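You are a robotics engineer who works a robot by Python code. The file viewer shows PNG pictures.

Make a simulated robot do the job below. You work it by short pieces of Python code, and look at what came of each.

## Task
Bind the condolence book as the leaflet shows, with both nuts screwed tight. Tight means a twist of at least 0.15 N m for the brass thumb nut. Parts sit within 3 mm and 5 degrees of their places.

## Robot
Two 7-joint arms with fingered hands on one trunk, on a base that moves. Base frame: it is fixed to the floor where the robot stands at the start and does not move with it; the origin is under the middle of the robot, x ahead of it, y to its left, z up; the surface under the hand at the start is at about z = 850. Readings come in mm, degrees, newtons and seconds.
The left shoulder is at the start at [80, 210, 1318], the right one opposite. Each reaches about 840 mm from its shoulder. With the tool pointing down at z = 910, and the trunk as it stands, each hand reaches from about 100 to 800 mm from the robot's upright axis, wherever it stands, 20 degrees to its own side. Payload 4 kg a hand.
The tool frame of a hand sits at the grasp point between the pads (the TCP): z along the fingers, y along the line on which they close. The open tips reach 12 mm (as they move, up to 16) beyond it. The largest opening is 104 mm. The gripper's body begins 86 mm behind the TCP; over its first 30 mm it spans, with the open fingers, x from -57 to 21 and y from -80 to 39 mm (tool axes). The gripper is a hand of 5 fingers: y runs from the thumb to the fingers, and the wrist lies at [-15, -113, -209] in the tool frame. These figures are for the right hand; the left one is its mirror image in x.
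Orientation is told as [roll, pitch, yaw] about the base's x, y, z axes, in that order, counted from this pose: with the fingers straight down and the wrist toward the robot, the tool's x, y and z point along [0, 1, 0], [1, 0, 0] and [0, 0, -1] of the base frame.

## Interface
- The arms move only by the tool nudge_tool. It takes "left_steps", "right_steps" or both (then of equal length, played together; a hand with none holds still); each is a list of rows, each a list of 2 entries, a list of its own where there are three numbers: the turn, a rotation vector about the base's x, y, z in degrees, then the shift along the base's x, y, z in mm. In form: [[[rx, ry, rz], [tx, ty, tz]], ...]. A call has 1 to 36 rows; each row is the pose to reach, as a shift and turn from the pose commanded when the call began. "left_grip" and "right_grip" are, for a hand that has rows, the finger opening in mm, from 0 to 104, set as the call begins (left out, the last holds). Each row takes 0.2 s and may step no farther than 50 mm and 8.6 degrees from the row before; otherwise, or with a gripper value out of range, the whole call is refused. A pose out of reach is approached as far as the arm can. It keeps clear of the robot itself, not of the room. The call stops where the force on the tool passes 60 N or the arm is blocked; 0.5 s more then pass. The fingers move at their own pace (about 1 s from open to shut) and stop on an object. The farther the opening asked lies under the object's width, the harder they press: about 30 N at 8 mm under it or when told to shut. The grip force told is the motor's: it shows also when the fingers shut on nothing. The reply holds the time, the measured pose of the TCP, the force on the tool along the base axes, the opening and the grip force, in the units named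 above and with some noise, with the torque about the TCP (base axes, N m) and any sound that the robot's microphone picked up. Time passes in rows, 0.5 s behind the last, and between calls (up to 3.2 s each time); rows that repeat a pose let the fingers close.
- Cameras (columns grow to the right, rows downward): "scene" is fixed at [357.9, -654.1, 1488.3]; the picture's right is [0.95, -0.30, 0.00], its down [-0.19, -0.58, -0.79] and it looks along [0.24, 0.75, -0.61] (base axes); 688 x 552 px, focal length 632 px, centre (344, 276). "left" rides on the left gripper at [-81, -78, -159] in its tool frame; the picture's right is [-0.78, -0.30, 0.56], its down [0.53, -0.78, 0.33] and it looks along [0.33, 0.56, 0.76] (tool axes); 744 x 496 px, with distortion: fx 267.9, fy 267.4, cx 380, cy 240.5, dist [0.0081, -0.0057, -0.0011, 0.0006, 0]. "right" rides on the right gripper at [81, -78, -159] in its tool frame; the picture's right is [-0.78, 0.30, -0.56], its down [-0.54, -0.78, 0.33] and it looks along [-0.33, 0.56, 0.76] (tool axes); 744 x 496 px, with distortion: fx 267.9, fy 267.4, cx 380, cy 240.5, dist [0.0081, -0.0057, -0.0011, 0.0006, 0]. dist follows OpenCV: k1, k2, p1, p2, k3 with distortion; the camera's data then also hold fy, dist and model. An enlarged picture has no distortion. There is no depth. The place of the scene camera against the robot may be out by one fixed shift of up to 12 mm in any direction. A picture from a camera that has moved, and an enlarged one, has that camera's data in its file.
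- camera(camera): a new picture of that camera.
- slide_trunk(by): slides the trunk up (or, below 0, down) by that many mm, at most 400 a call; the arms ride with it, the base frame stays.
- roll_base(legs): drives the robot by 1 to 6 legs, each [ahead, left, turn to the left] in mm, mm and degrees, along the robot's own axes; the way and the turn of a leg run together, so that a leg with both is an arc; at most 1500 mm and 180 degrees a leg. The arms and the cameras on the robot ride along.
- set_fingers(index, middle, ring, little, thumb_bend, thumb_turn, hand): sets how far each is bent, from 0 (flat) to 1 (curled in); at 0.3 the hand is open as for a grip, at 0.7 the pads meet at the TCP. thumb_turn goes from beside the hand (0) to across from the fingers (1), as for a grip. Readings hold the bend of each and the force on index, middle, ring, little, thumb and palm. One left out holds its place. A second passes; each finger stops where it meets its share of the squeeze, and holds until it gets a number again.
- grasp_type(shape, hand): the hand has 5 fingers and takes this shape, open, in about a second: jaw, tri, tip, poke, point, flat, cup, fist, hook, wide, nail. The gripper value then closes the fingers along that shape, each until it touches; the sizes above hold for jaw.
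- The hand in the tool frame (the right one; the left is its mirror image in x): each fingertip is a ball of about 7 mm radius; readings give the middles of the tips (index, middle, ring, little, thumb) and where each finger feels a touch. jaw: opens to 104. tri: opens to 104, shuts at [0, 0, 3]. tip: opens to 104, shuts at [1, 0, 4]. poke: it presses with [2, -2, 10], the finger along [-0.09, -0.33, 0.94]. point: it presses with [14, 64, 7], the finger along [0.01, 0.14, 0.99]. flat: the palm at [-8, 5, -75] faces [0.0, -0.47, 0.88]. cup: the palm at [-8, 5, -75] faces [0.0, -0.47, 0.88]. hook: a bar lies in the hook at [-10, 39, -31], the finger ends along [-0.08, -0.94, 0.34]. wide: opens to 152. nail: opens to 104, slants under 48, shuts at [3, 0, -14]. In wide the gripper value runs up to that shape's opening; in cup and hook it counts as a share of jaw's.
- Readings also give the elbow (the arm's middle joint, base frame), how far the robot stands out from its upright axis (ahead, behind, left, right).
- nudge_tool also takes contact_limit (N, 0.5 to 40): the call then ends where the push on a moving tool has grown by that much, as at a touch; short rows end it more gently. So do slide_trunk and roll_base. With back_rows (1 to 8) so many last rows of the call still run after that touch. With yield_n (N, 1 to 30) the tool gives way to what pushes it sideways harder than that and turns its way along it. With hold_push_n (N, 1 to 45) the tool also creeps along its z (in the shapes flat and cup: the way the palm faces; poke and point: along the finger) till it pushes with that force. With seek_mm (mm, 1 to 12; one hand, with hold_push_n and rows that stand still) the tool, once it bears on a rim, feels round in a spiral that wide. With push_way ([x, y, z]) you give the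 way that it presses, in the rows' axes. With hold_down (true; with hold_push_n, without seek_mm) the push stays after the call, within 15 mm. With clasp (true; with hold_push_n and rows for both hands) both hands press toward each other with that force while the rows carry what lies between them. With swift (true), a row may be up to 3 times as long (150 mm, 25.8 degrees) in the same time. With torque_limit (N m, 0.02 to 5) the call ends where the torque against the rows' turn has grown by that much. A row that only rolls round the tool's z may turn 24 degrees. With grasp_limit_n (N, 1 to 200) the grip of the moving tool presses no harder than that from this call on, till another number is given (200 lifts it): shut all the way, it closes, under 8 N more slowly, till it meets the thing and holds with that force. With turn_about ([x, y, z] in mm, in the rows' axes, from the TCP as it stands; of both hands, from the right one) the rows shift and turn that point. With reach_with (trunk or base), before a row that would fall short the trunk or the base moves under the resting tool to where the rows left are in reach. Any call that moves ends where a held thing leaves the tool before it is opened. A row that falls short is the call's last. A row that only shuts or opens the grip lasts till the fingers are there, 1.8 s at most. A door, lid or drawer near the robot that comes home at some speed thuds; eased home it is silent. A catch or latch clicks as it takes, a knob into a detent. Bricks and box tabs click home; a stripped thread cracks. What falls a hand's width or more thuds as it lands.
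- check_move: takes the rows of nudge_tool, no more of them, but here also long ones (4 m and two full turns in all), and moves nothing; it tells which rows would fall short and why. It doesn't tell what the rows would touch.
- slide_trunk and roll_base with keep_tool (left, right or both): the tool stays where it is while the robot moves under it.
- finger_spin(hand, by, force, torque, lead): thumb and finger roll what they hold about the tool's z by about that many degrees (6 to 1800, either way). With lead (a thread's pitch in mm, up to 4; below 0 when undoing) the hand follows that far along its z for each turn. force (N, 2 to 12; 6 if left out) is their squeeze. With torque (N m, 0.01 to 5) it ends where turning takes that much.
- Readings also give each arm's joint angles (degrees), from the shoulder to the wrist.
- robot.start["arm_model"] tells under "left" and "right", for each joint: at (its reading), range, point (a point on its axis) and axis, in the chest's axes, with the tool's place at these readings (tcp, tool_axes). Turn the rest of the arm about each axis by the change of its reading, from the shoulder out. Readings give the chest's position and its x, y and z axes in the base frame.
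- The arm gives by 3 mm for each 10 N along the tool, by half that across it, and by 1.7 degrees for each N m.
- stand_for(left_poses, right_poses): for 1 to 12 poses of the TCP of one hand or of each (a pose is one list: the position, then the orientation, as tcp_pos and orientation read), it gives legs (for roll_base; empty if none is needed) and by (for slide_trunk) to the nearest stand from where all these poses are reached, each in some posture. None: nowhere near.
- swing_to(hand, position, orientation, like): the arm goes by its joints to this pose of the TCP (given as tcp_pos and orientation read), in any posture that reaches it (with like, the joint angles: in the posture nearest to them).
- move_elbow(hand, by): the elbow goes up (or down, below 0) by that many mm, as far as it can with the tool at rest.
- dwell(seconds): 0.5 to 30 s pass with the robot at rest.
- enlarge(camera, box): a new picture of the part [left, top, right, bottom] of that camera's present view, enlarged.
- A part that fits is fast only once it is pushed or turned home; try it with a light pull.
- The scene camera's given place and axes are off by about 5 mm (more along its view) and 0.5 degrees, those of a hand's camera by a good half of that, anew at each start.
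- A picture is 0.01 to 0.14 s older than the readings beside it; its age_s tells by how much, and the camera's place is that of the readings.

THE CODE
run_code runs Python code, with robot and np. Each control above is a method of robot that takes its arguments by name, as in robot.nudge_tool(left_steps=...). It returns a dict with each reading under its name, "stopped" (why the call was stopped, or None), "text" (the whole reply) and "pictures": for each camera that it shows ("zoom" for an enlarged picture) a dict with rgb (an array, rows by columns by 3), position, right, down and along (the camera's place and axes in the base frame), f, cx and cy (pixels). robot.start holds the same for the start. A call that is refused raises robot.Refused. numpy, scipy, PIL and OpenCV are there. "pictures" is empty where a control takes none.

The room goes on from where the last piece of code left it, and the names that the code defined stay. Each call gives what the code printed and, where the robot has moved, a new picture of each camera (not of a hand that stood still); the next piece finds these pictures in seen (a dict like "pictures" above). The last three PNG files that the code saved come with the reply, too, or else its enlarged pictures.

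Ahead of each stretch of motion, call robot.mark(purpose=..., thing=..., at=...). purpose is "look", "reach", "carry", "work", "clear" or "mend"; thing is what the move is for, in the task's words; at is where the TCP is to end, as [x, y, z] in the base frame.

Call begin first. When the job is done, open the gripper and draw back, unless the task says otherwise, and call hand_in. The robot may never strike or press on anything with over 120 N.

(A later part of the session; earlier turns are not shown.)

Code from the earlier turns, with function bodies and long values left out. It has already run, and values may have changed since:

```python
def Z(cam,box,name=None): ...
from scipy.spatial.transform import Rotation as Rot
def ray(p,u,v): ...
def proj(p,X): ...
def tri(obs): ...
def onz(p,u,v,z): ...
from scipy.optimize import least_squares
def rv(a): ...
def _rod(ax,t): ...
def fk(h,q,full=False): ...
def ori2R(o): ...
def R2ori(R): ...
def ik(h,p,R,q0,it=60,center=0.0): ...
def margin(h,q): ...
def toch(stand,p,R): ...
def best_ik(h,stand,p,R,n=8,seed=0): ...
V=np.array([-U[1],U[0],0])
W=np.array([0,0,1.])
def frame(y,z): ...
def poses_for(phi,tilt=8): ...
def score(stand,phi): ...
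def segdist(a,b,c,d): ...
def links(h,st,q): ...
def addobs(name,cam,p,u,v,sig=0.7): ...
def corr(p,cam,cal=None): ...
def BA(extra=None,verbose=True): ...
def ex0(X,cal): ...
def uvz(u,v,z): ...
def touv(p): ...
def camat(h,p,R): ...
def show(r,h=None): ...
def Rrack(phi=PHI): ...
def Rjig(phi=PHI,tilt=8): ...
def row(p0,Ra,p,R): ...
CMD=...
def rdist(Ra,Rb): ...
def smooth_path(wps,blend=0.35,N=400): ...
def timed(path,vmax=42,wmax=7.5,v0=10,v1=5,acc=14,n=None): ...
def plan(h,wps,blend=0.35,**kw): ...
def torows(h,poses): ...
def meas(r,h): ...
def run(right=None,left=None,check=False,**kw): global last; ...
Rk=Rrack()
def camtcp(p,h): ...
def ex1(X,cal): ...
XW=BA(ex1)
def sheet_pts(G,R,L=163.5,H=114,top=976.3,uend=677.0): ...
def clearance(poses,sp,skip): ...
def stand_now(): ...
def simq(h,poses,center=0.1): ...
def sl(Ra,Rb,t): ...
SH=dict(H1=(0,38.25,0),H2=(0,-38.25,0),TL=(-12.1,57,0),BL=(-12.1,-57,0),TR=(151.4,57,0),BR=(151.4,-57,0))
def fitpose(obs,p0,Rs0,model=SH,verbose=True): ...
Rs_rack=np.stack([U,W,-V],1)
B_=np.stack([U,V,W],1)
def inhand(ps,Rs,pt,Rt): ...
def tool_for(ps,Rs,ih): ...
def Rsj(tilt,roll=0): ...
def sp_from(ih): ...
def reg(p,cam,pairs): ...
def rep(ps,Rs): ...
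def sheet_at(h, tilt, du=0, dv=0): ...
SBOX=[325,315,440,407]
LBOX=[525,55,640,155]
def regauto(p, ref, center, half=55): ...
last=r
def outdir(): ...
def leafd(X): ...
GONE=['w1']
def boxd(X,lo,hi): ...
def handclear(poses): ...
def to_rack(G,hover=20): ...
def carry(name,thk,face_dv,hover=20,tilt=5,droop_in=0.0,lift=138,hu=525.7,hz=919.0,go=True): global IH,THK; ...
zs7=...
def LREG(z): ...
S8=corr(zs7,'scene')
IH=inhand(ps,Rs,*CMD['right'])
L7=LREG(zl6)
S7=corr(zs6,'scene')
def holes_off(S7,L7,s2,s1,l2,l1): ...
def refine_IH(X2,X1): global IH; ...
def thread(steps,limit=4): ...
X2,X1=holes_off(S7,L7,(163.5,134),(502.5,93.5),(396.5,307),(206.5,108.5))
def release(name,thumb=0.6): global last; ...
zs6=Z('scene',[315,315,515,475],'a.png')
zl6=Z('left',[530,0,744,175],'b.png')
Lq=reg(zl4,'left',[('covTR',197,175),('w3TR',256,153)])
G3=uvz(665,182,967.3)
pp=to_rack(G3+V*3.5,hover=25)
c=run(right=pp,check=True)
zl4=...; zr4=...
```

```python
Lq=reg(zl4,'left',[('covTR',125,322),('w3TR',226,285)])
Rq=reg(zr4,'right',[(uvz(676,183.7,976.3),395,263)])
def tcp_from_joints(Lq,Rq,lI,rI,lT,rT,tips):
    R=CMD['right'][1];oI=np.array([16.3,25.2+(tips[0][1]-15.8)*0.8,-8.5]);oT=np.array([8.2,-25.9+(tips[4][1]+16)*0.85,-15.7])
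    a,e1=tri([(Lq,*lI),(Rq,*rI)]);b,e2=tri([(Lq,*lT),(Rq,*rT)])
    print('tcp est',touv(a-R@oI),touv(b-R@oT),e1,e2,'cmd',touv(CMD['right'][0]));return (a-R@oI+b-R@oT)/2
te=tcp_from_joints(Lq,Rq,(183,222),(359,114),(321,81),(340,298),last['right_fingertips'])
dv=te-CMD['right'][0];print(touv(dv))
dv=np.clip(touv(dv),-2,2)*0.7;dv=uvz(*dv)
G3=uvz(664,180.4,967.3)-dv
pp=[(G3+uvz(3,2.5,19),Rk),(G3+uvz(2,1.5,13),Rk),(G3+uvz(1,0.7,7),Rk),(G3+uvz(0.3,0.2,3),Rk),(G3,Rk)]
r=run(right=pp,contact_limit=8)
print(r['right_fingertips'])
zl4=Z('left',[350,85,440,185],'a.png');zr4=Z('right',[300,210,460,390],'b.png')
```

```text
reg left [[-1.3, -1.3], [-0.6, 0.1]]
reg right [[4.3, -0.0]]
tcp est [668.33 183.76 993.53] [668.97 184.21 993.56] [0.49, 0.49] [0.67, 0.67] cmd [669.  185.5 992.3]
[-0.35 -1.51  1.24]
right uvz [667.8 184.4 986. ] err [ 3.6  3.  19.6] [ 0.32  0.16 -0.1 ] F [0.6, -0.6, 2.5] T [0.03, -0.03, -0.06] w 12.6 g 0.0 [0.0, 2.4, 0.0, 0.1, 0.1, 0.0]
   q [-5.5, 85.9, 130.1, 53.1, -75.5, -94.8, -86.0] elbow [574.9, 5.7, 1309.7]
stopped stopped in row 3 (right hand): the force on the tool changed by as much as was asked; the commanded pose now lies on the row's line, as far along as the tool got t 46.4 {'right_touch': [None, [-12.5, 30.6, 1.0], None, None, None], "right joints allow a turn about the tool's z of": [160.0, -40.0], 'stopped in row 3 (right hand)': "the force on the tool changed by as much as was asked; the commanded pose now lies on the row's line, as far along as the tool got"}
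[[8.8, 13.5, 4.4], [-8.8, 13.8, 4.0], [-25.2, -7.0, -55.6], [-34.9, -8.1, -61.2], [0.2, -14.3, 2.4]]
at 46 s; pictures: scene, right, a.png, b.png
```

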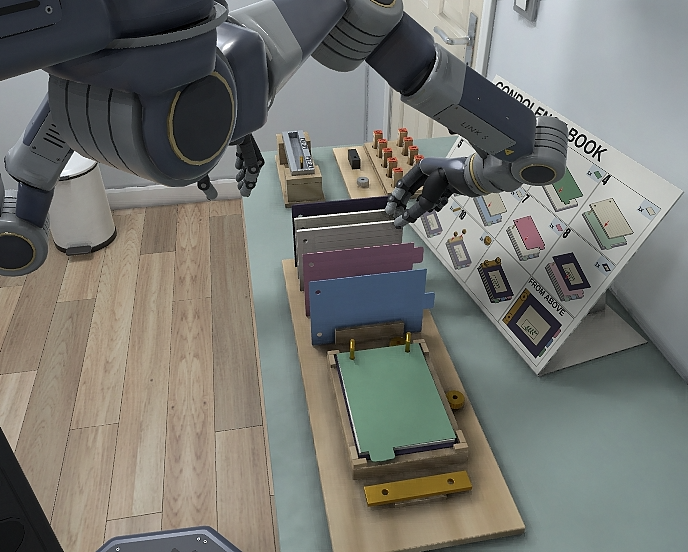

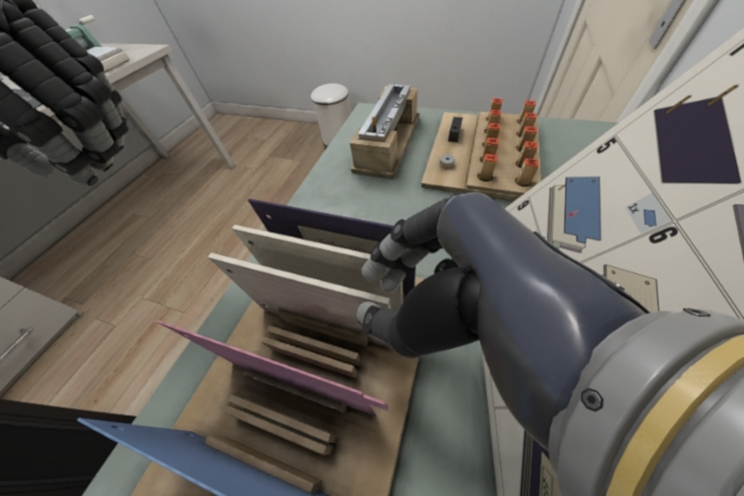

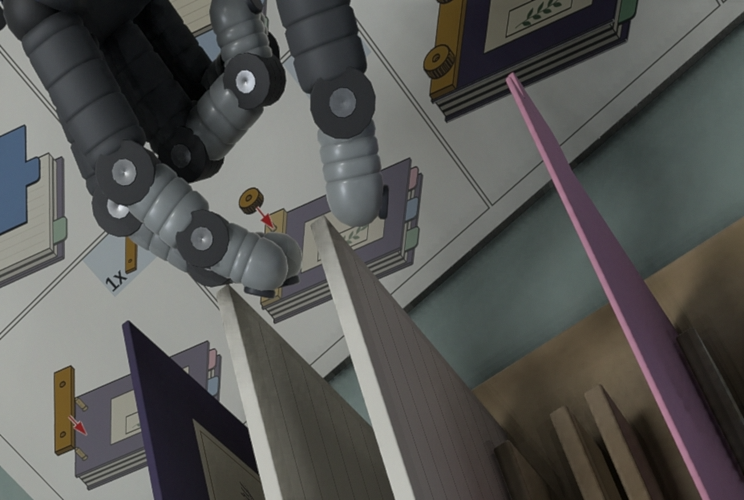

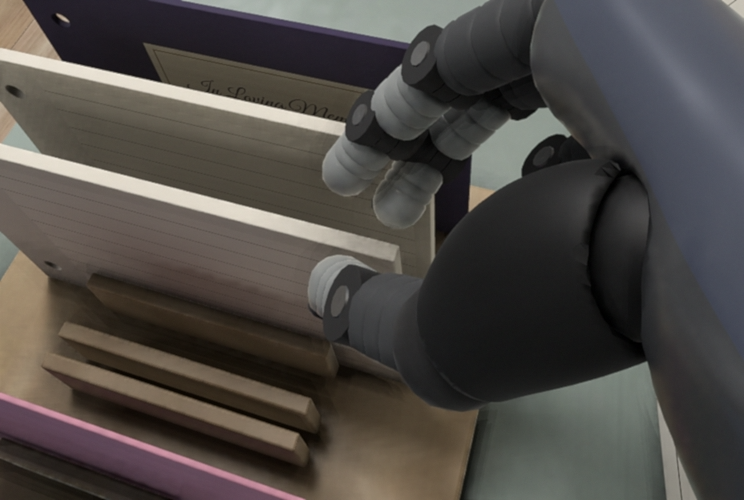

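```python
CMD['right']=(CMD['right'][0],Rk)
Lq=reg(zl4,'left',[('covTR',126,321)])
Rq=reg(zr4,'right',[(uvz(676,183.7,976.3),398,249)])
te=tcp_from_joints(Lq,Rq,(203,236),(359,114),(343,103),(340,298),last['right_fingertips'])
CMD['right']=(te,Rk)
pp=[(uvz(*x),Rk) for x in [(667,181.6,986.5),(666.8,180.5,985),(666,180.1,980),(665,180.1,975),(664.3,180.1,970),(664,180.1,967.3)]]
r=run(right=pp,right_grip=10.5,contact_limit=8)
print(r['right_fingertips'])
zl4=Z('left',[350,85,440,185],'a.png');zr4=Z('right',[300,210,460,390],'b.png')
```

```text
reg left [[-1.7, -1.5]]
reg right [[-1.3, 2.3]]
tcp est [667.6  182.56 986.68] [667.71 183.18 985.37] [0.73, 0.73] [0.91, 0.91] cmd [667.81 184.44 986.  ]
right uvz [664.7 179.3 969.2] err [ 0.7 -0.8  1.9] [ 0.32  0.16 -0.2 ] F [2.6, -3.3, 2.8] T [0.08, -0.04, -0.11] w 10.1 g 0.1 [0.0, 4.8, 0.0, 0.1, 0.0, 0.0]
   q [-6.4, 82.1, 126.9, 52.5, -70.7, -95.5, -86.7] elbow [569.4, 9.3, 1290.7]
stopped None t 48.0 {'right_touch': [None, [-4.8, 36.6, -11.9], None, None, None], "right joints allow a turn about the tool's z of": [160.0, -40.0]}
[[8.9, 12.4, 4.7], [-9.7, 10.9, 3.3], [-25.4, -7.2, -55.1], [-34.9, -8.1, -61.2], [-0.2, -13.2, 3.1]]
at 48 s; pictures: scene, right, a.png, b.png
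```

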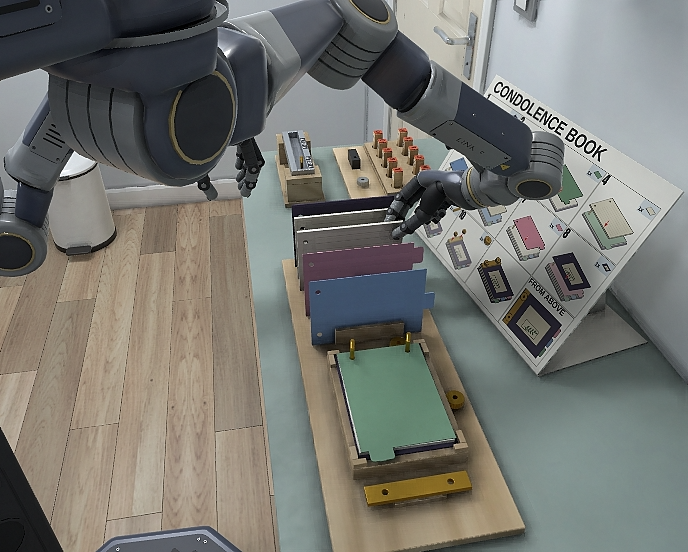

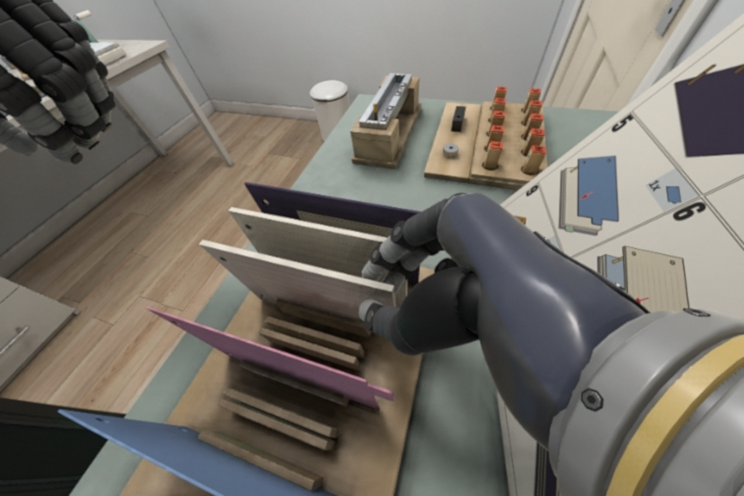

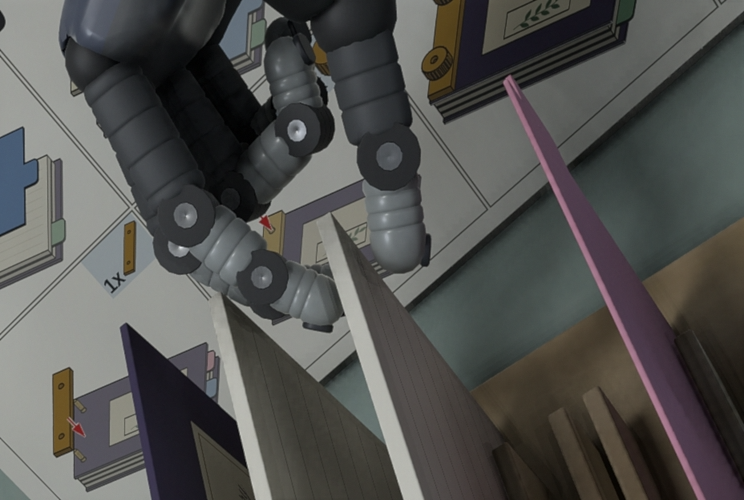

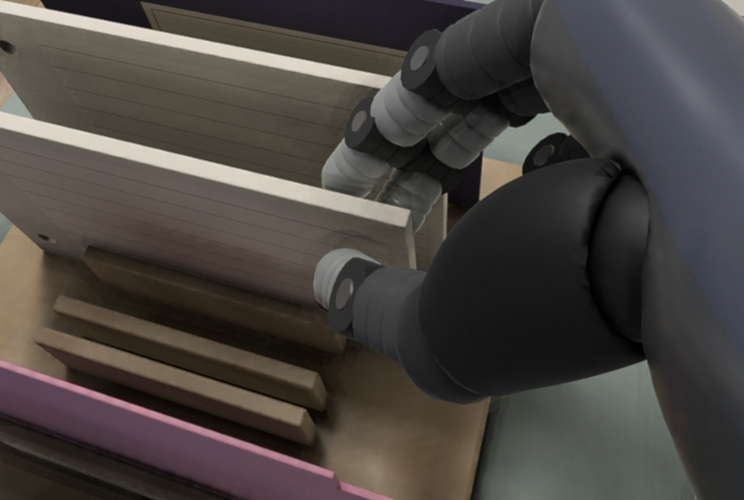

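```python
def close(dv=0.0):
    Gc=CMD['right'][0]+V*dv
    r=run(right=[(Gc,Rk)]*2,right_grip=0);print(r['right_fingertips'])
    f=r['right_finger forces'];return min(f[0],f[1])>9 and f[4]>22 and np.linalg.norm(r['right_contact_force'])<2.5
def hoverpics():
    global zs6,zl6,zs7,L7,S7,S8
    zs6=Z('scene',[325,300,440,392],'a.png');zl6=Z('left',[525,45,650,150],'b.png');zs7=Z('scene',[335,360,495,488],'c.png')
    L7=LREG(zl6);S7=corr(zs6,'scene');S8=corr(zs7,'scene')
ok=close(1.3)
if ok:
    pp=carry('w2',6,-3,hover=16,droop_in=2.0,hu=524.7,lift=142)
    c=run(right=pp,check=True)
    if 'every row' in c['text']:
        robot.mark(purpose='carry',thing='second block of pages',at=(pp[-1][0]-W*25).tolist())
        r=run(right=pp);GONE.append('w2');hoverpics()
```

```text
right uvz [664.9 180.1 967.1] err [ 0.9 -1.3 -0.2] [ 0.32  0.16 -0.2 ] F [1.7, -1.7, 1.8] T [0.04, 0.04, -0.05] w 0.4 g 29.9 [5.8, 5.3, 0.0, 0.0, 9.3, 0.0]
   q [-6.3, 82.0, 126.9, 52.1, -70.7, -95.4, -86.4] elbow [569.3, 9.6, 1290.8]
stopped None t 48.8 {'right_touch': [[8.9, 3.7, 4.5], [-8.9, 3.8, 2.9], None, None, [0.3, -1.1, 2.8]], "right joints allow a turn about the tool's z of": [160.0, -40.0]}
[[8.9, 7.7, 4.8], [-9.7, 8.9, 2.7], [-25.4, -7.4, -55.8], [-34.9, -8.1, -61.2], [-0.4, -6.6, 3.3]]
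at 49 s; pictures: scene, right
```

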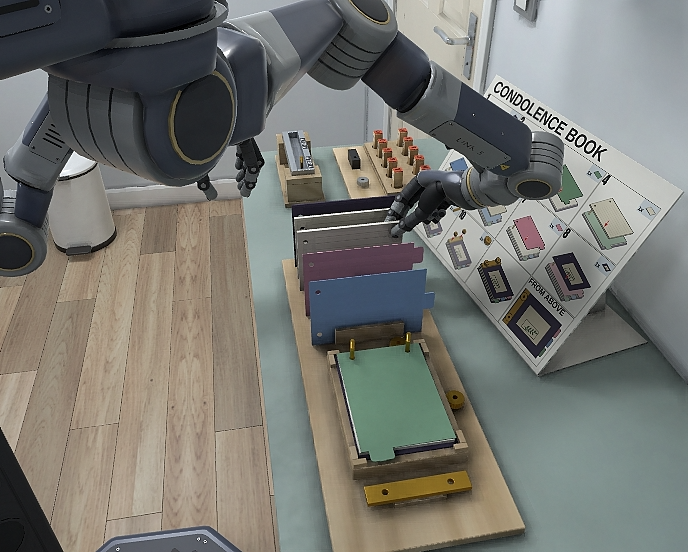

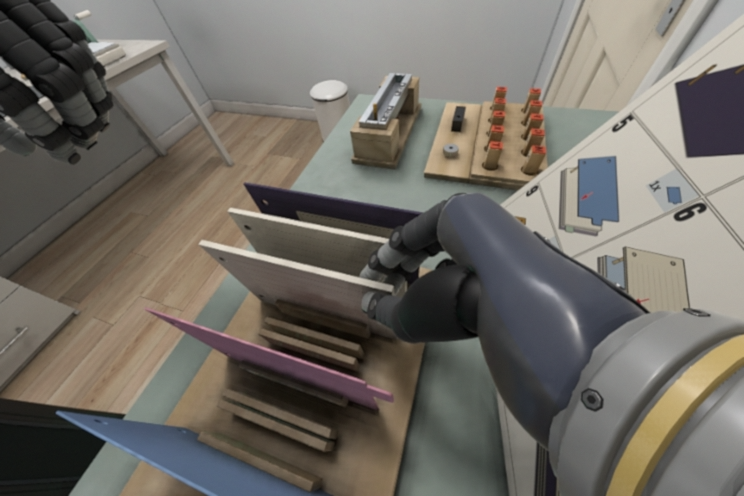

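```python
r=robot.dwell(seconds=0.5);last=r
print(r['time'],r['right_finger forces'],r['right_fingertips'],r['right_contact_force'],r['right_grip_force'],r['right_bend'],r.get('right_touch'))
```

```text
49.3 [13.8, 16.5, 0.0, 0.0, 24.9, 0.0] [[3.1, 7.3, 4.3], [-8.8, 8.3, 3.6], [-24.2, -6.1, -60.0], [-35.6, -8.2, -67.4], [-1.1, -5.5, 1.5]] [2.3, -1.7, -0.2] 26.7 [0.69, 0.7, 0.98, 1.0, 0.7, 1.0] [[3.8, 4.4, 4.0], [-7.9, 4.4, 2.5], None, None, [-1.3, -1.6, 2.0]]
at 49 s; pictures: scene
```

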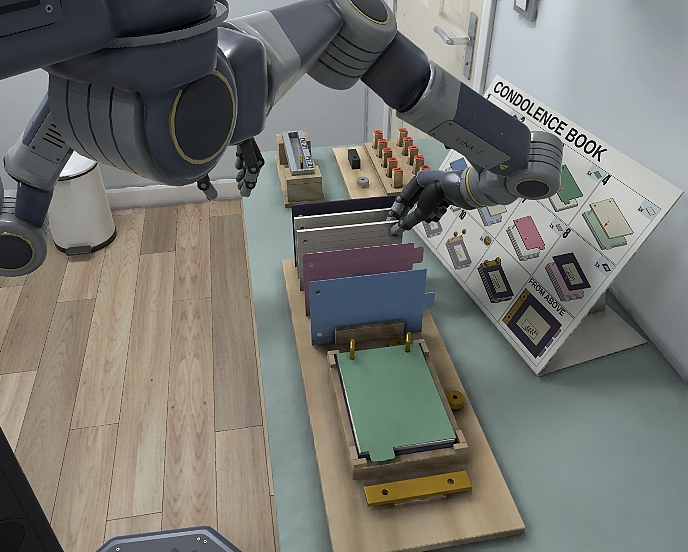

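```python
zl4=Z('left',[365,105,425,165],'a.png');zr4=Z('right',[320,220,440,340],'b.png');zs4=Z('scene',[365,165,480,257],'c.png')
```

```text
at 49 s; pictures: a.png, b.png, c.png
```

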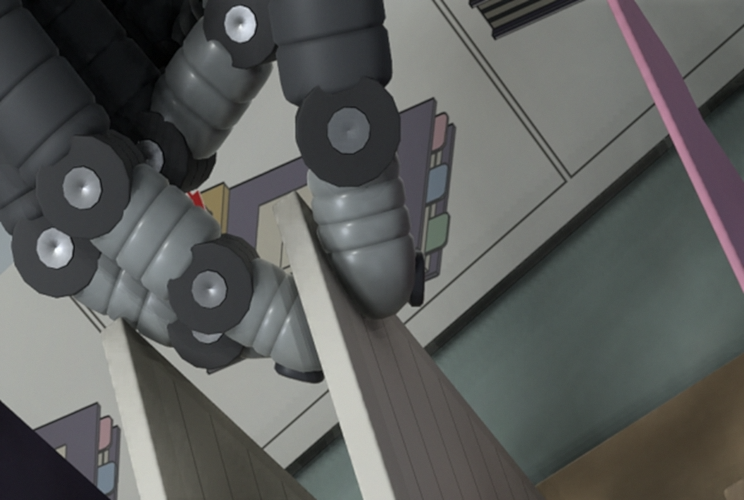

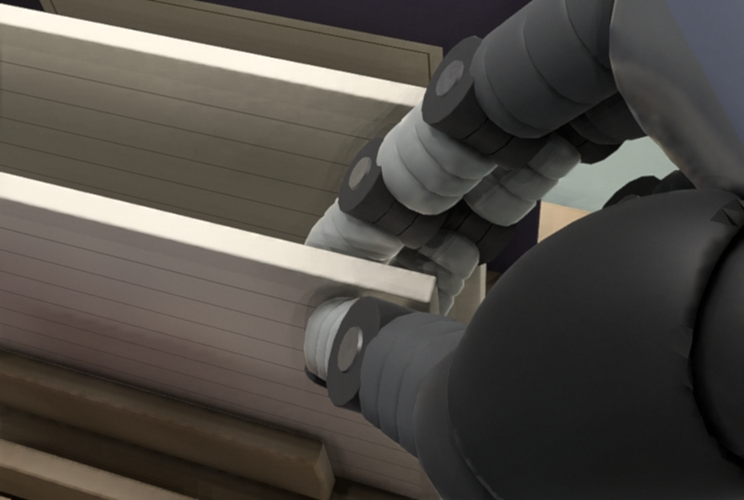

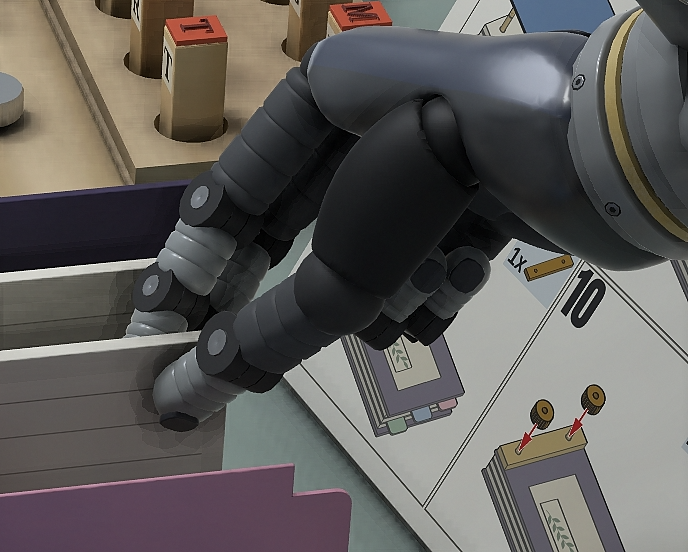

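```python
robot.mark(purpose='carry',thing='second block of pages',at=uvz(645,-149,935).tolist())
G=CMD['right'][0];G3c=G.copy()
pp=plan('right',[(G+W*12+V*1.0,Rk),(G+W*142+V*1.5,Rk)],v0=5,acc=9,v1=12,blend=0.1)
r=run(right=pp);GONE.append('w2')
print(r['right_fingertips'])
zs5=Z('scene',[280,120,440,248],'a.png')
zr5=Z('right',[190,230,420,360],'b.png')
zl5=Z('left',[270,0,530,240],'c.png')
```

```text
right uvz [ 664.6  184.  1108.7] err [ 0.6  1.1 -0.6] [0.22 0.17 0.  ] F [-0.2, -0.1, 0.6] T [-0.01, -0.04, -0.01] w 0.7 g 30.1 [15.7, 12.7, 0.0, 0.1, 28.1, 0.0]
   q [-11.9, 100.2, 120.9, 64.7, -77.1, -105.5, -81.3] elbow [545.2, 25.1, 1381.1]
stopped None t 51.3 {'right_touch': [[8.1, 2.5, 3.8], [-7.8, 4.5, 2.2], None, None, [1.0, -0.7, 3.5]], "right joints allow a turn about the tool's z of": [150.0, -40.0]}
[[7.8, 6.9, 3.8], [-7.7, 8.8, 2.5], [-25.3, -4.0, -65.5], [-36.9, -5.9, -71.3], [1.3, -5.5, 1.7]]
at 51 s; pictures: scene, right, a.png, b.png, c.png
```

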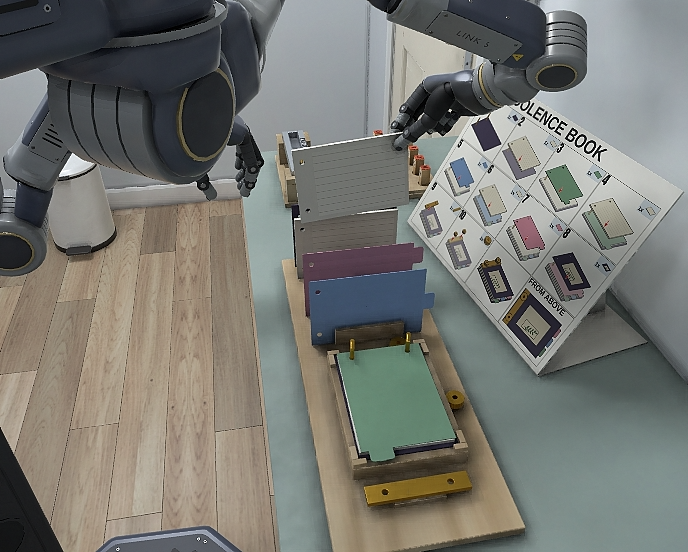

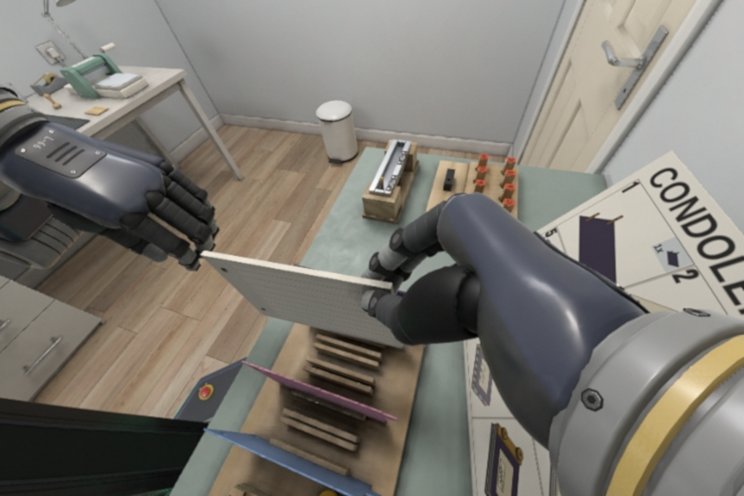

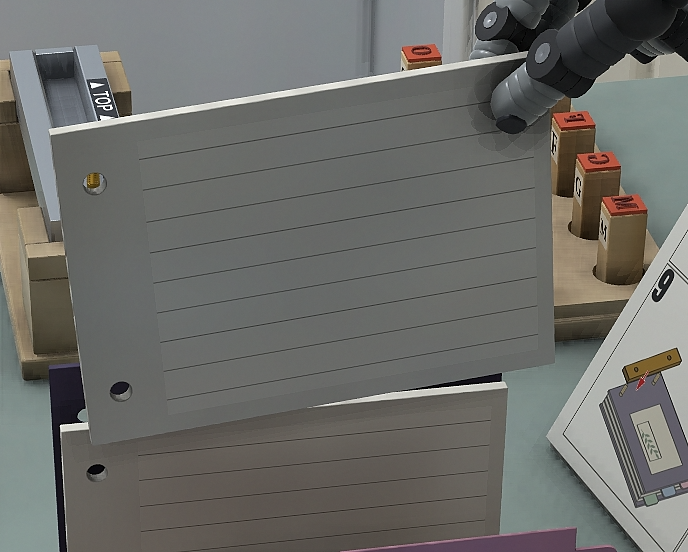

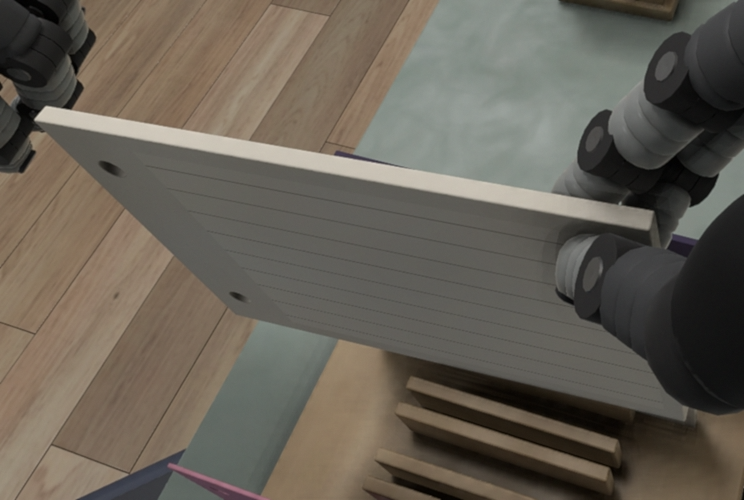

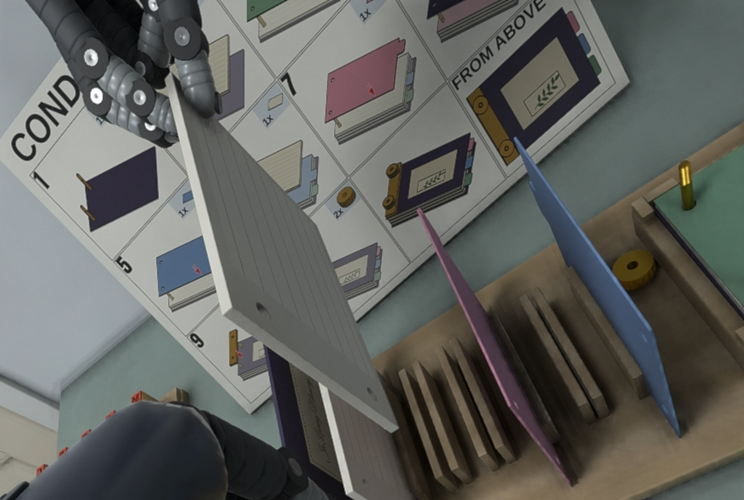

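```python
THK=6
obs=[('scene',zs5,'H1',94.5,183),('scene',zs5,'H2',120.5,391),('scene',zs5,'TL',50,135),('scene',zs5,'BL',93,444),('scene',zs5,'BR',554,363),
('right',zr5,'H1',111,169),('right',zr5,'H2',239,297),('right',zr5,'TL',35,121),('right',zr5,'BL',237,313),
('left',zl5,'H1',263,310),('left',zl5,'TL',232,307),('left',zl5,'H2',371,393),('left',zl5,'BL',398,428)]
ps,Rs=fitpose(obs,uvz(525,180,1050),Rs_rack)
print(touv(ps),np.degrees(Rot.from_matrix(Rs@Rs_rack.T).as_rotvec())@B_)
def carry2(name,ps,Rs,hover=16,tilt=5,relax=2.0):
    global IH
    G=CMD['right'][0]
    IHn=inhand(ps,Rs,*CMD['right'])
    Rd=rv(V*np.radians(relax));IH=inhand(G+Rd@(ps-G),Rd@Rs,*CMD['right'])
    pt,Rt=tool_for(*sheet_at(THK+hover,tilt),IH);v=touv(G)[1]
    wps=[(G+W*8-V*8,Rk),(uvz(660,v+(touv(pt)[1]-v)*0.47,1110),sl(Rk,Rt,0.45)),(pt+uvz(3,19,62),sl(Rk,Rt,0.9)),(pt+W*20,Rt),(pt,Rt)]
    pp=plan('right',wps,blend=0.6,v0=10,acc=10,wmax=7.8)
    print('sheet clr',clearance(pp,sp_from(IHn),GONE));print('hand clr',np.min(handclear(pp),axis=0),touv(pt))
    return pp
pp=carry2('w2',ps,Rs,hover=20)
c=run(right=pp,check=True)
if 'every row' in c['text']:
    r=run(right=pp);hoverpics()
```

```text
resid ['sH1[-0.1, 0.4]', 'sH2[0.4, 0.1]', 'sTL[-0.3, 0.4]', 'sBL[-0.9, 1.2]', 'sBR[0.7, -0.2]', 'rH1[1.6, -7.8]', 'rH2[1.3, -6.6]', 'rTL[-0.5, -8.3]', 'rBL[-1.3, -5.1]', 'lH1[1.5, -0.6]', 'lTL[2.1, -1.7]', 'lH2[1.3, -0.1]', 'lBL[1.4, -1.1]']
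[ 526.09  173.92 1054.53] [-2.54 -4.24  2.06]
sheet clr [(50, 1005, 510), (47, 1012, 510), (38, 1015, 505), (43, 1014, 499), (40, 1015, 493), (43, 1018, 490), (57, 1021, 487), (70, 1025, 486), (80, 1028, 486), (83, 1025, 487), (83, 1022, 489), (81, 1019, 493), (77, 1017, 498), (70, 1015, 503), (66, 1013, 510), (62, 1010, 518), (50, 998, 526), (48, 976, 532), (53, 957, 536), (53, 947, 536)]
hand clr [100  30 135] [ 642.75 -152.04  962.41]
20 rows every row is in reach
right fingertips at the last pose, as now bent (base frame): [[620.0, -230.0, 954.0], [608.0, -241.0, 955.0], [639.0, -302.0, 976.0], [633.0, -314.0, 979.0], [616.0, -234.0, 968.0]]
right uvz [ 643.2 -154.2  962.5] err [ 0.4 -2.2  0.1] [-0.06  0.12 -0.07] F [0.0, 0.0, -0.9] T [-0.07, -0.03, 0.01] w 0.0 g 30.2 [12.2, 14.8, 0.0, 0.0, 26.4, 0.1]
   q [28.5, 76.3, 118.6, 67.6, -101.1, -103.1, -11.3] elbow [644.2, -148.5, 1257.8]
stopped None t 55.7 {'right_touch': [[11.7, 1.5, 4.4], [-7.4, 4.9, 2.9], None, None, [-1.5, -1.9, 2.1]], "right joints allow a turn about the tool's z of": [60.0, -80.0]}
autoreg -0.0 0.5 ncc 0.989
at 56 s; pictures: scene, right, a.png, b.png, c.png
```

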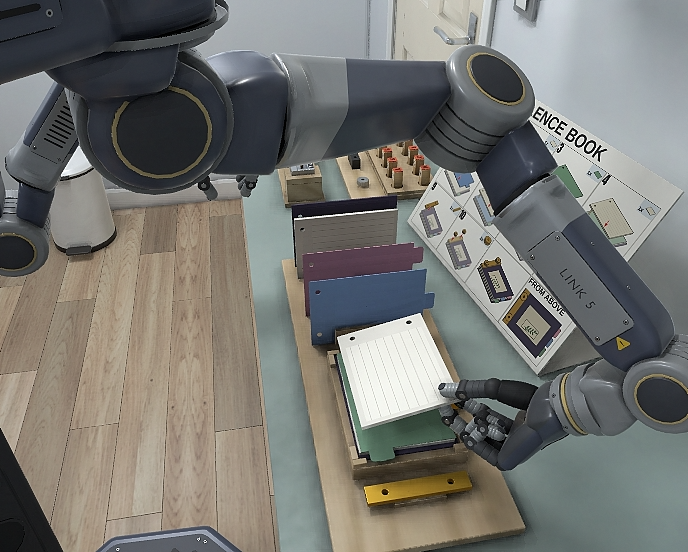

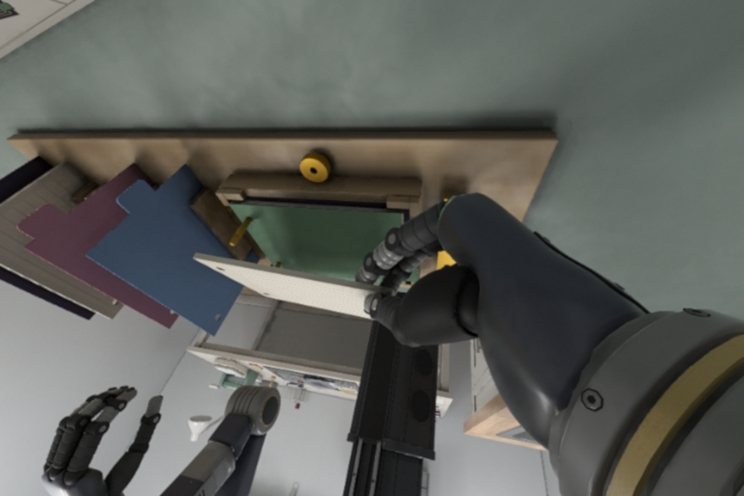

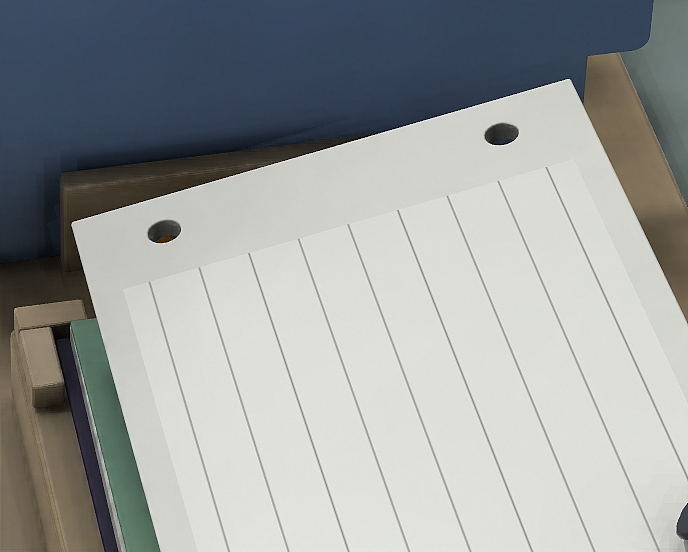

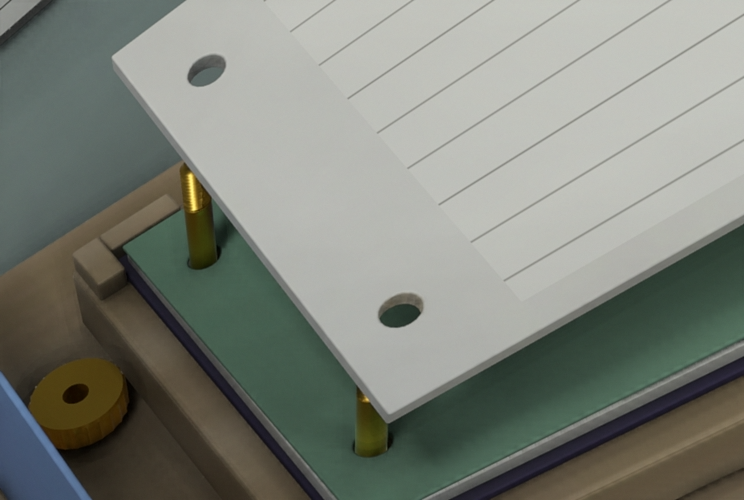

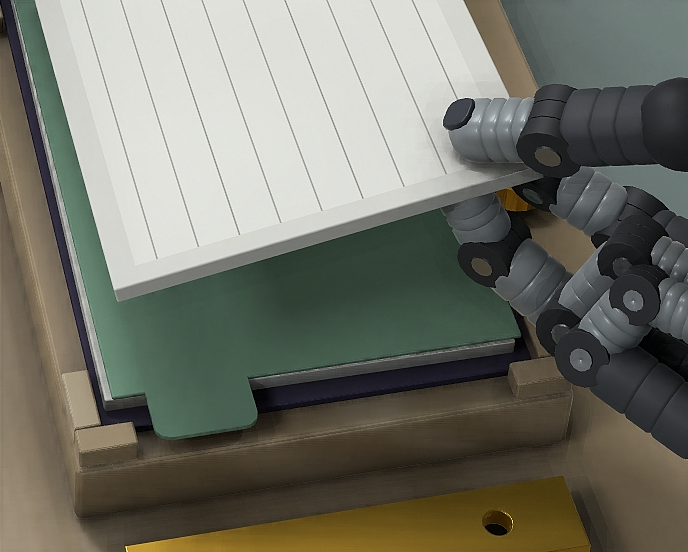

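```python
print(last['right_fingertips'],last['right_bend'])
obs=[(None,S7,'H2',164.5,231.5),(None,S7,'H1',501.5,134),(None,S7,'BL',71.5,221.5),(None,S7,'TL',570.5,79),
(None,L7,'H2',401,310),(None,L7,'BL',389,413),(None,L7,'H1',207,70),(None,L7,'TL',112,56),(None,S8,'BR',114,290)]
ps,Rs=fitpose(obs,*sheet_at(22,5));rep(ps,Rs)
IH=inhand(ps,Rs,*CMD['right'])
for tl in (5,7):
    t1=tool_for(*sheet_at(THK+4,tl),IH);print(touv(t1[0]),R2ori(t1[1]),'tool y',t1[1][:,1]@B_,simq('right',[t1]),handclear([t1]))
```

```text
[[11.4, 5.0, 4.5], [-7.5, 7.5, 3.2], [-25.3, -4.0, -65.5], [-36.9, -5.9, -71.3], [-2.0, -7.1, 1.6]] [0.7, 0.7, 1.0, 1.0, 0.7, 1.0]
resid ['-H2[2.4, -1.5]', '-H1[2.6, -2.8]', '-BL[3.6, -1.2]', '-TL[1.1, -4.1]', '-H2[2.6, 2.1]', '-BL[1.0, 2.9]', '-H1[3.9, 1.3]', '-TL[3.9, 2.3]', '-BR[-0.0, 0.0]']
holes mid [597.15 -15.57 941.74] rel posts [-0.95 -4.67 15.94] rot vs flat (u,v,z) [ -4.92 -12.36   0.12]
H1 bottom rel post tip [-0.54 -4.93 18.2 ]
H2 bottom rel post tip [ 1.29 -5.57  1.97]
[ 645.51 -147.63  946.53] [-101.96   77.77 -151.68] tool y [-0.17 -0.12 -0.98] [([34, 70, 119, 51, -104, -110, 3], 0, [640.0, -179.0, 1224.0])] [(187, 8, 129)]
[ 645.51 -147.07  951.29] [ -95.01   76.49 -144.91] tool y [-0.17 -0.16 -0.97] [([32, 71, 119, 53, -104, -110, 3], 0, [641.0, -171.0, 1229.0])] [(187, 13, 128)]
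at 56 s; pictures: none, as the robot has not moved
```

```python
def fitpose(obs,p0,Rs0,model=SH,verbose=True):
    cs_=[(corr(p,c) if c else p,np.array(model[k],float),np.array([u,v])) for c,p,k,u,v in obs]
    def res(x):
        R=rv(x[3:])@Rs0;return np.concatenate([(proj(p,x[:3]+R@m)[0]-uv) for p,m,uv in cs_])
    s=least_squares(res,np.r_[p0,0,0,0],method='lm')
    if verbose: print('resid',[(o[0][0] if o[0] else '-')+o[2]+str(e.round(1).tolist()) for o,e in zip(obs,s.fun.reshape(-1,2))])
    return s.x[:3],rv(s.x[3:])@Rs0
ps,Rs=fitpose(obs,ps,Rs);rep(ps,Rs)
IH=inhand(ps,Rs,*CMD['right'])
t1=tool_for(*sheet_at(THK+4,6.5),IH)
p,R=CMD['right']
mid=((p+t1[0])/2+W*2,sl(R,t1[1],0.6))
pp=plan('right',[mid,t1],vmax=10,wmax=3,v0=5,v1=3,acc=4,blend=0.1)
for p_,R_ in pp:
    a=p_+R_@IH[0];b=R_@IH[1];print([touv(a+b@(np.array(SH[k])-[0,0,THK])-XW[pk]).round(1).tolist() for k,pk in (('H1','p2top'),('H2','p1top'))])
r=run(right=pp);print(r['right_fingertips'])
def finepics():
    global zs6,zl6,L7,S7
    zs6=Z('scene',SBOX,'a.png');zl6=Z('left',LBOX,'b.png');L7=LREG(zl6);S7=corr(zs6,'scene')
finepics()
```

```text
resid ['-H2[2.3, -2.1]', '-H1[2.7, -2.4]', '-BL[3.3, -2.1]', '-TL[1.1, -3.4]', '-H2[2.4, 1.8]', '-BL[0.9, 2.5]', '-H1[3.5, 2.2]', '-TL[3.6, 3.3]', '-BR[0.4, -0.1]']
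holes mid [597.15 -15.5  941.71] rel posts [-0.95 -4.6  15.91] rot vs flat (u,v,z) [ -4.83 -12.11   0.16]
H1 bottom rel post tip [-0.52 -4.85 18.  ]
H2 bottom rel post tip [ 1.23 -5.51  2.1 ]
[[-0.5, -4.4, 16.8], [0.8, -4.9, 3.0]]
[[-0.4, -3.7, 15.0], [0.4, -4.1, 4.4]]
[[-0.4, -3.0, 13.2], [0.0, -3.2, 5.9]]
[[-0.3, -2.0, 9.6], [-0.1, -2.0, 5.5]]
[[-0.1, -1.1, 6.0], [-0.0, -0.9, 4.6]]
[[0.0, -0.5, 3.9], [0.1, -0.3, 4.1]]
right uvz [ 645.6 -148.4  951.1] err [ 0.2 -1.2  0.5] [-0.04 -0.08  0.  ] F [0.6, 0.0, -1.3] T [-0.05, -0.05, 0.02] w 0.7 g 29.9 [15.2, 14.9, 0.2, 0.0, 29.3, 0.0]
   q [32.9, 71.0, 119.3, 53.7, -104.5, -109.1, 2.0] elbow [640.8, -170.9, 1232.3]
stopped None t 57.2 {'right_touch': [[11.5, 1.2, 4.0], [-10.1, 4.4, 3.3], None, None, [0.2, -1.6, 2.4]], "right joints allow a turn about the tool's z of": [30.0, -80.0]}
[[11.4, 5.0, 4.5], [-9.4, 8.2, 1.8], [-25.3, -4.0, -65.5], [-36.9, -5.9, -71.3], [-0.7, -7.2, 3.5]]
autoreg -0.4 0.8 ncc 0.984
at 57 s; pictures: scene, right, a.png, b.png
```

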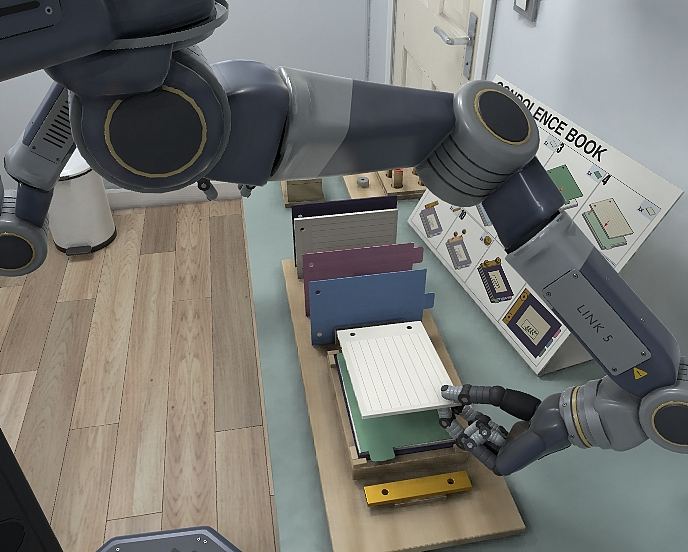

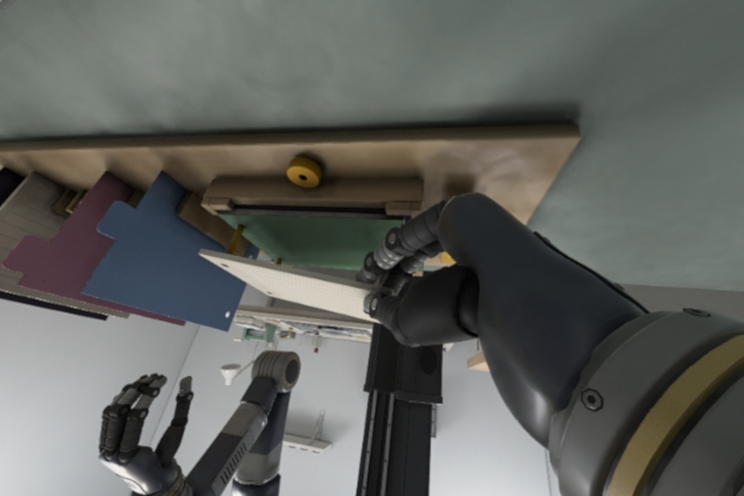

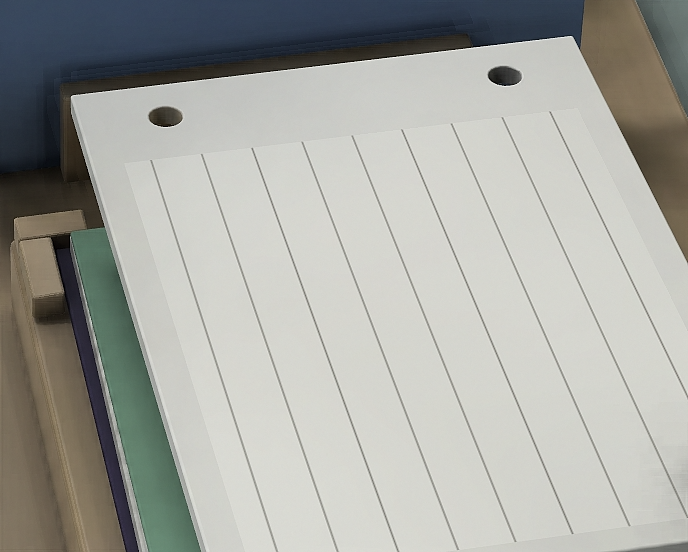

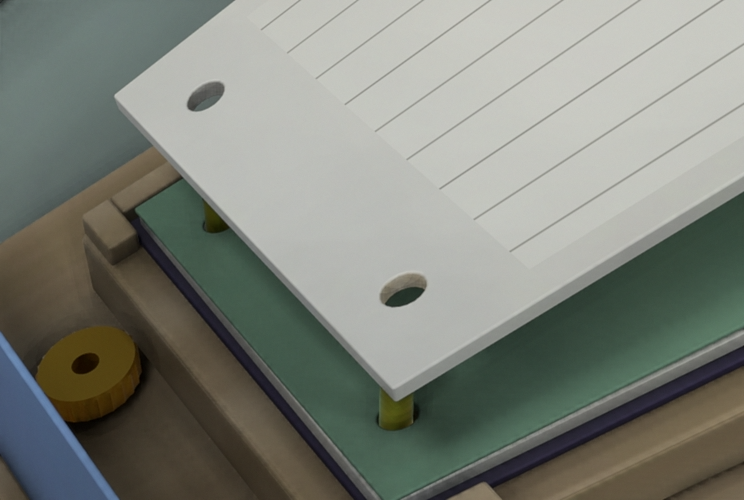

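```python
X2,X1=holes_off(S7,L7,(165.5,116.5),(505,75.5),(403,290),(206,96.5))
print(np.linalg.norm(X2-X1))
```

```text
p1top [0.17 0.23 9.43] [0.68, 0.68]
p2top [0.29 0.93 8.17] [0.88, 0.88]
76.69001214460988
at 57 s; pictures: none, as the robot has not moved
```

```python
refine_IH(X2,X1)
r=thread([(6,6.5),(3,6.5),(0,6.5),(-3,7),(-6,8),(-9,9.2),(-11,10)])
def threadpics():
    global zs6,zl6
    zs6=Z('scene',[325,315,505,459],'a.png');zl6=Z('left',LBOX,'b.png')
threadpics()
```

```text
axis fix deg [-0.    0.86  0.7 ]
[[643.3, -148.2, 948.4], [643.3, -148.2, 945.4], [643.3, -148.2, 942.4], [643.3, -148.0, 940.6], [643.3, -147.6, 940.0], [643.3, -147.1, 939.9], [643.3, -146.7, 939.8]] [(188, 3, 127)]
right uvz [ 643.1 -148.5  940.4] err [-0.2 -1.8  0.6] [ 0.16 -0.22  0.04] F [0.9, -1.0, 0.7] T [0.02, -0.05, -0.05] w 0.9 g 30.0 [14.2, 14.5, 0.0, 0.0, 28.5, 0.0]
   q [30.9, 70.6, 118.7, 56.1, -103.1, -106.5, 3.3] elbow [639.5, -162.5, 1227.0]
stopped None t 58.9 {'right_touch': [[7.7, 1.2, 4.1], [-9.9, 3.7, 3.5], None, None, [-1.0, -1.8, 2.0]], "right joints allow a turn about the tool's z of": [40.0, -90.0]}
at 59 s; pictures: scene, right, a.png, b.png
```

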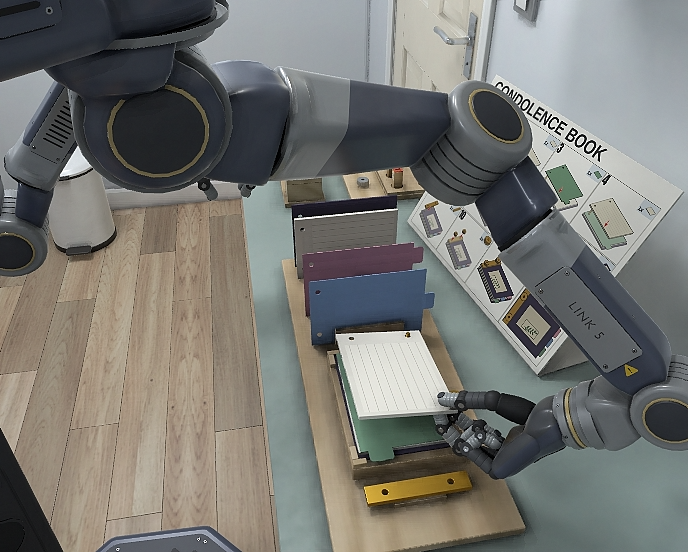

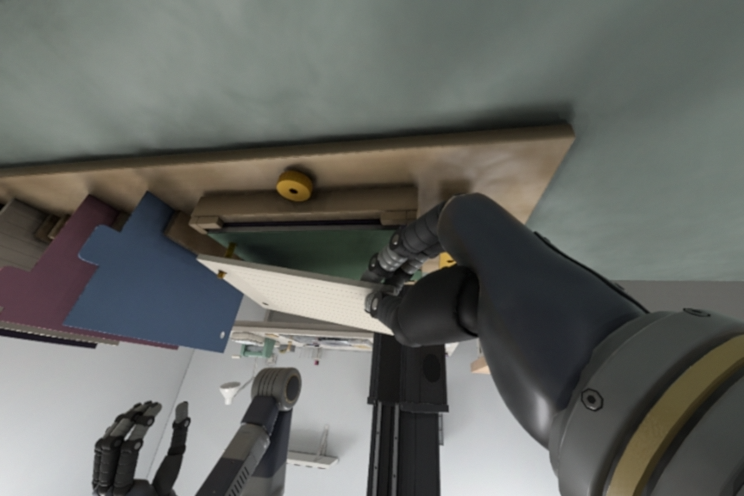

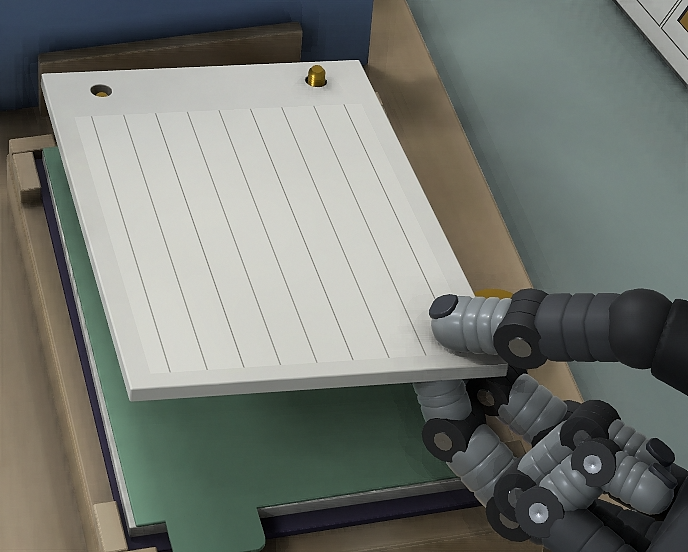

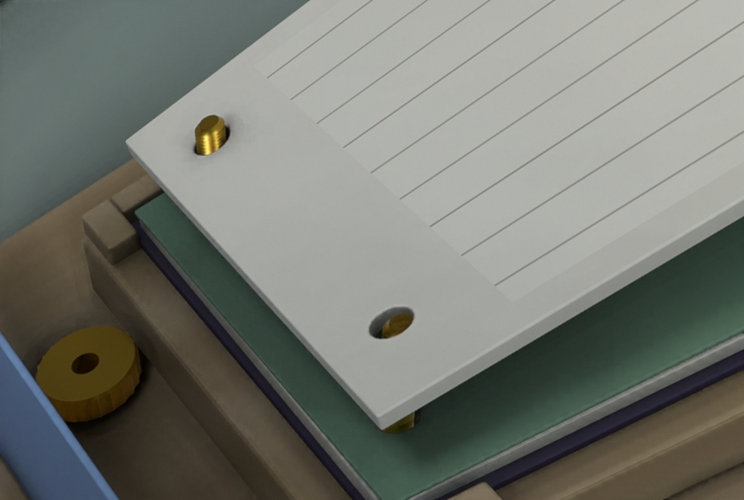

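```python
S7=corr(zs6,'scene');L7=LREG(zl6)
X2,X1=holes_off(S7,L7,(101,91),(316,81),(391.5,323),(212,140))
p,R=CMD['right']
r=run(right=[(p+uvz(0.3,-0.8,0),R),(p+uvz(0.4,-1.2,-0.5),R)])
threadpics()
```

```text
autoreg -0.5 0.9 ncc 0.978
p1top [-0.47  1.91  1.04] [0.07, 0.07]
p2top [-0.62  0.34 -5.42] [0.15, 0.15]
right uvz [ 643.  -148.   939.5] err [-0.7 -0.1  0.2] [ 0.14 -0.23  0.04] F [1.1, 1.3, -0.3] T [0.02, -0.03, -0.03] w 0.8 g 29.8 [14.1, 14.1, 0.1, 0.0, 28.2, 0.0]
   q [31.0, 70.5, 118.6, 55.8, -103.1, -106.5, 3.4] elbow [637.4, -163.7, 1231.8]
stopped None t 59.5 {'right_touch': [[8.4, 3.0, 4.1], [-10.2, 3.7, 3.2], None, None, [-0.8, -2.6, 1.9]], "right joints allow a turn about the tool's z of": [40.0, -90.0]}
at 60 s; pictures: scene, a.png, b.png
```

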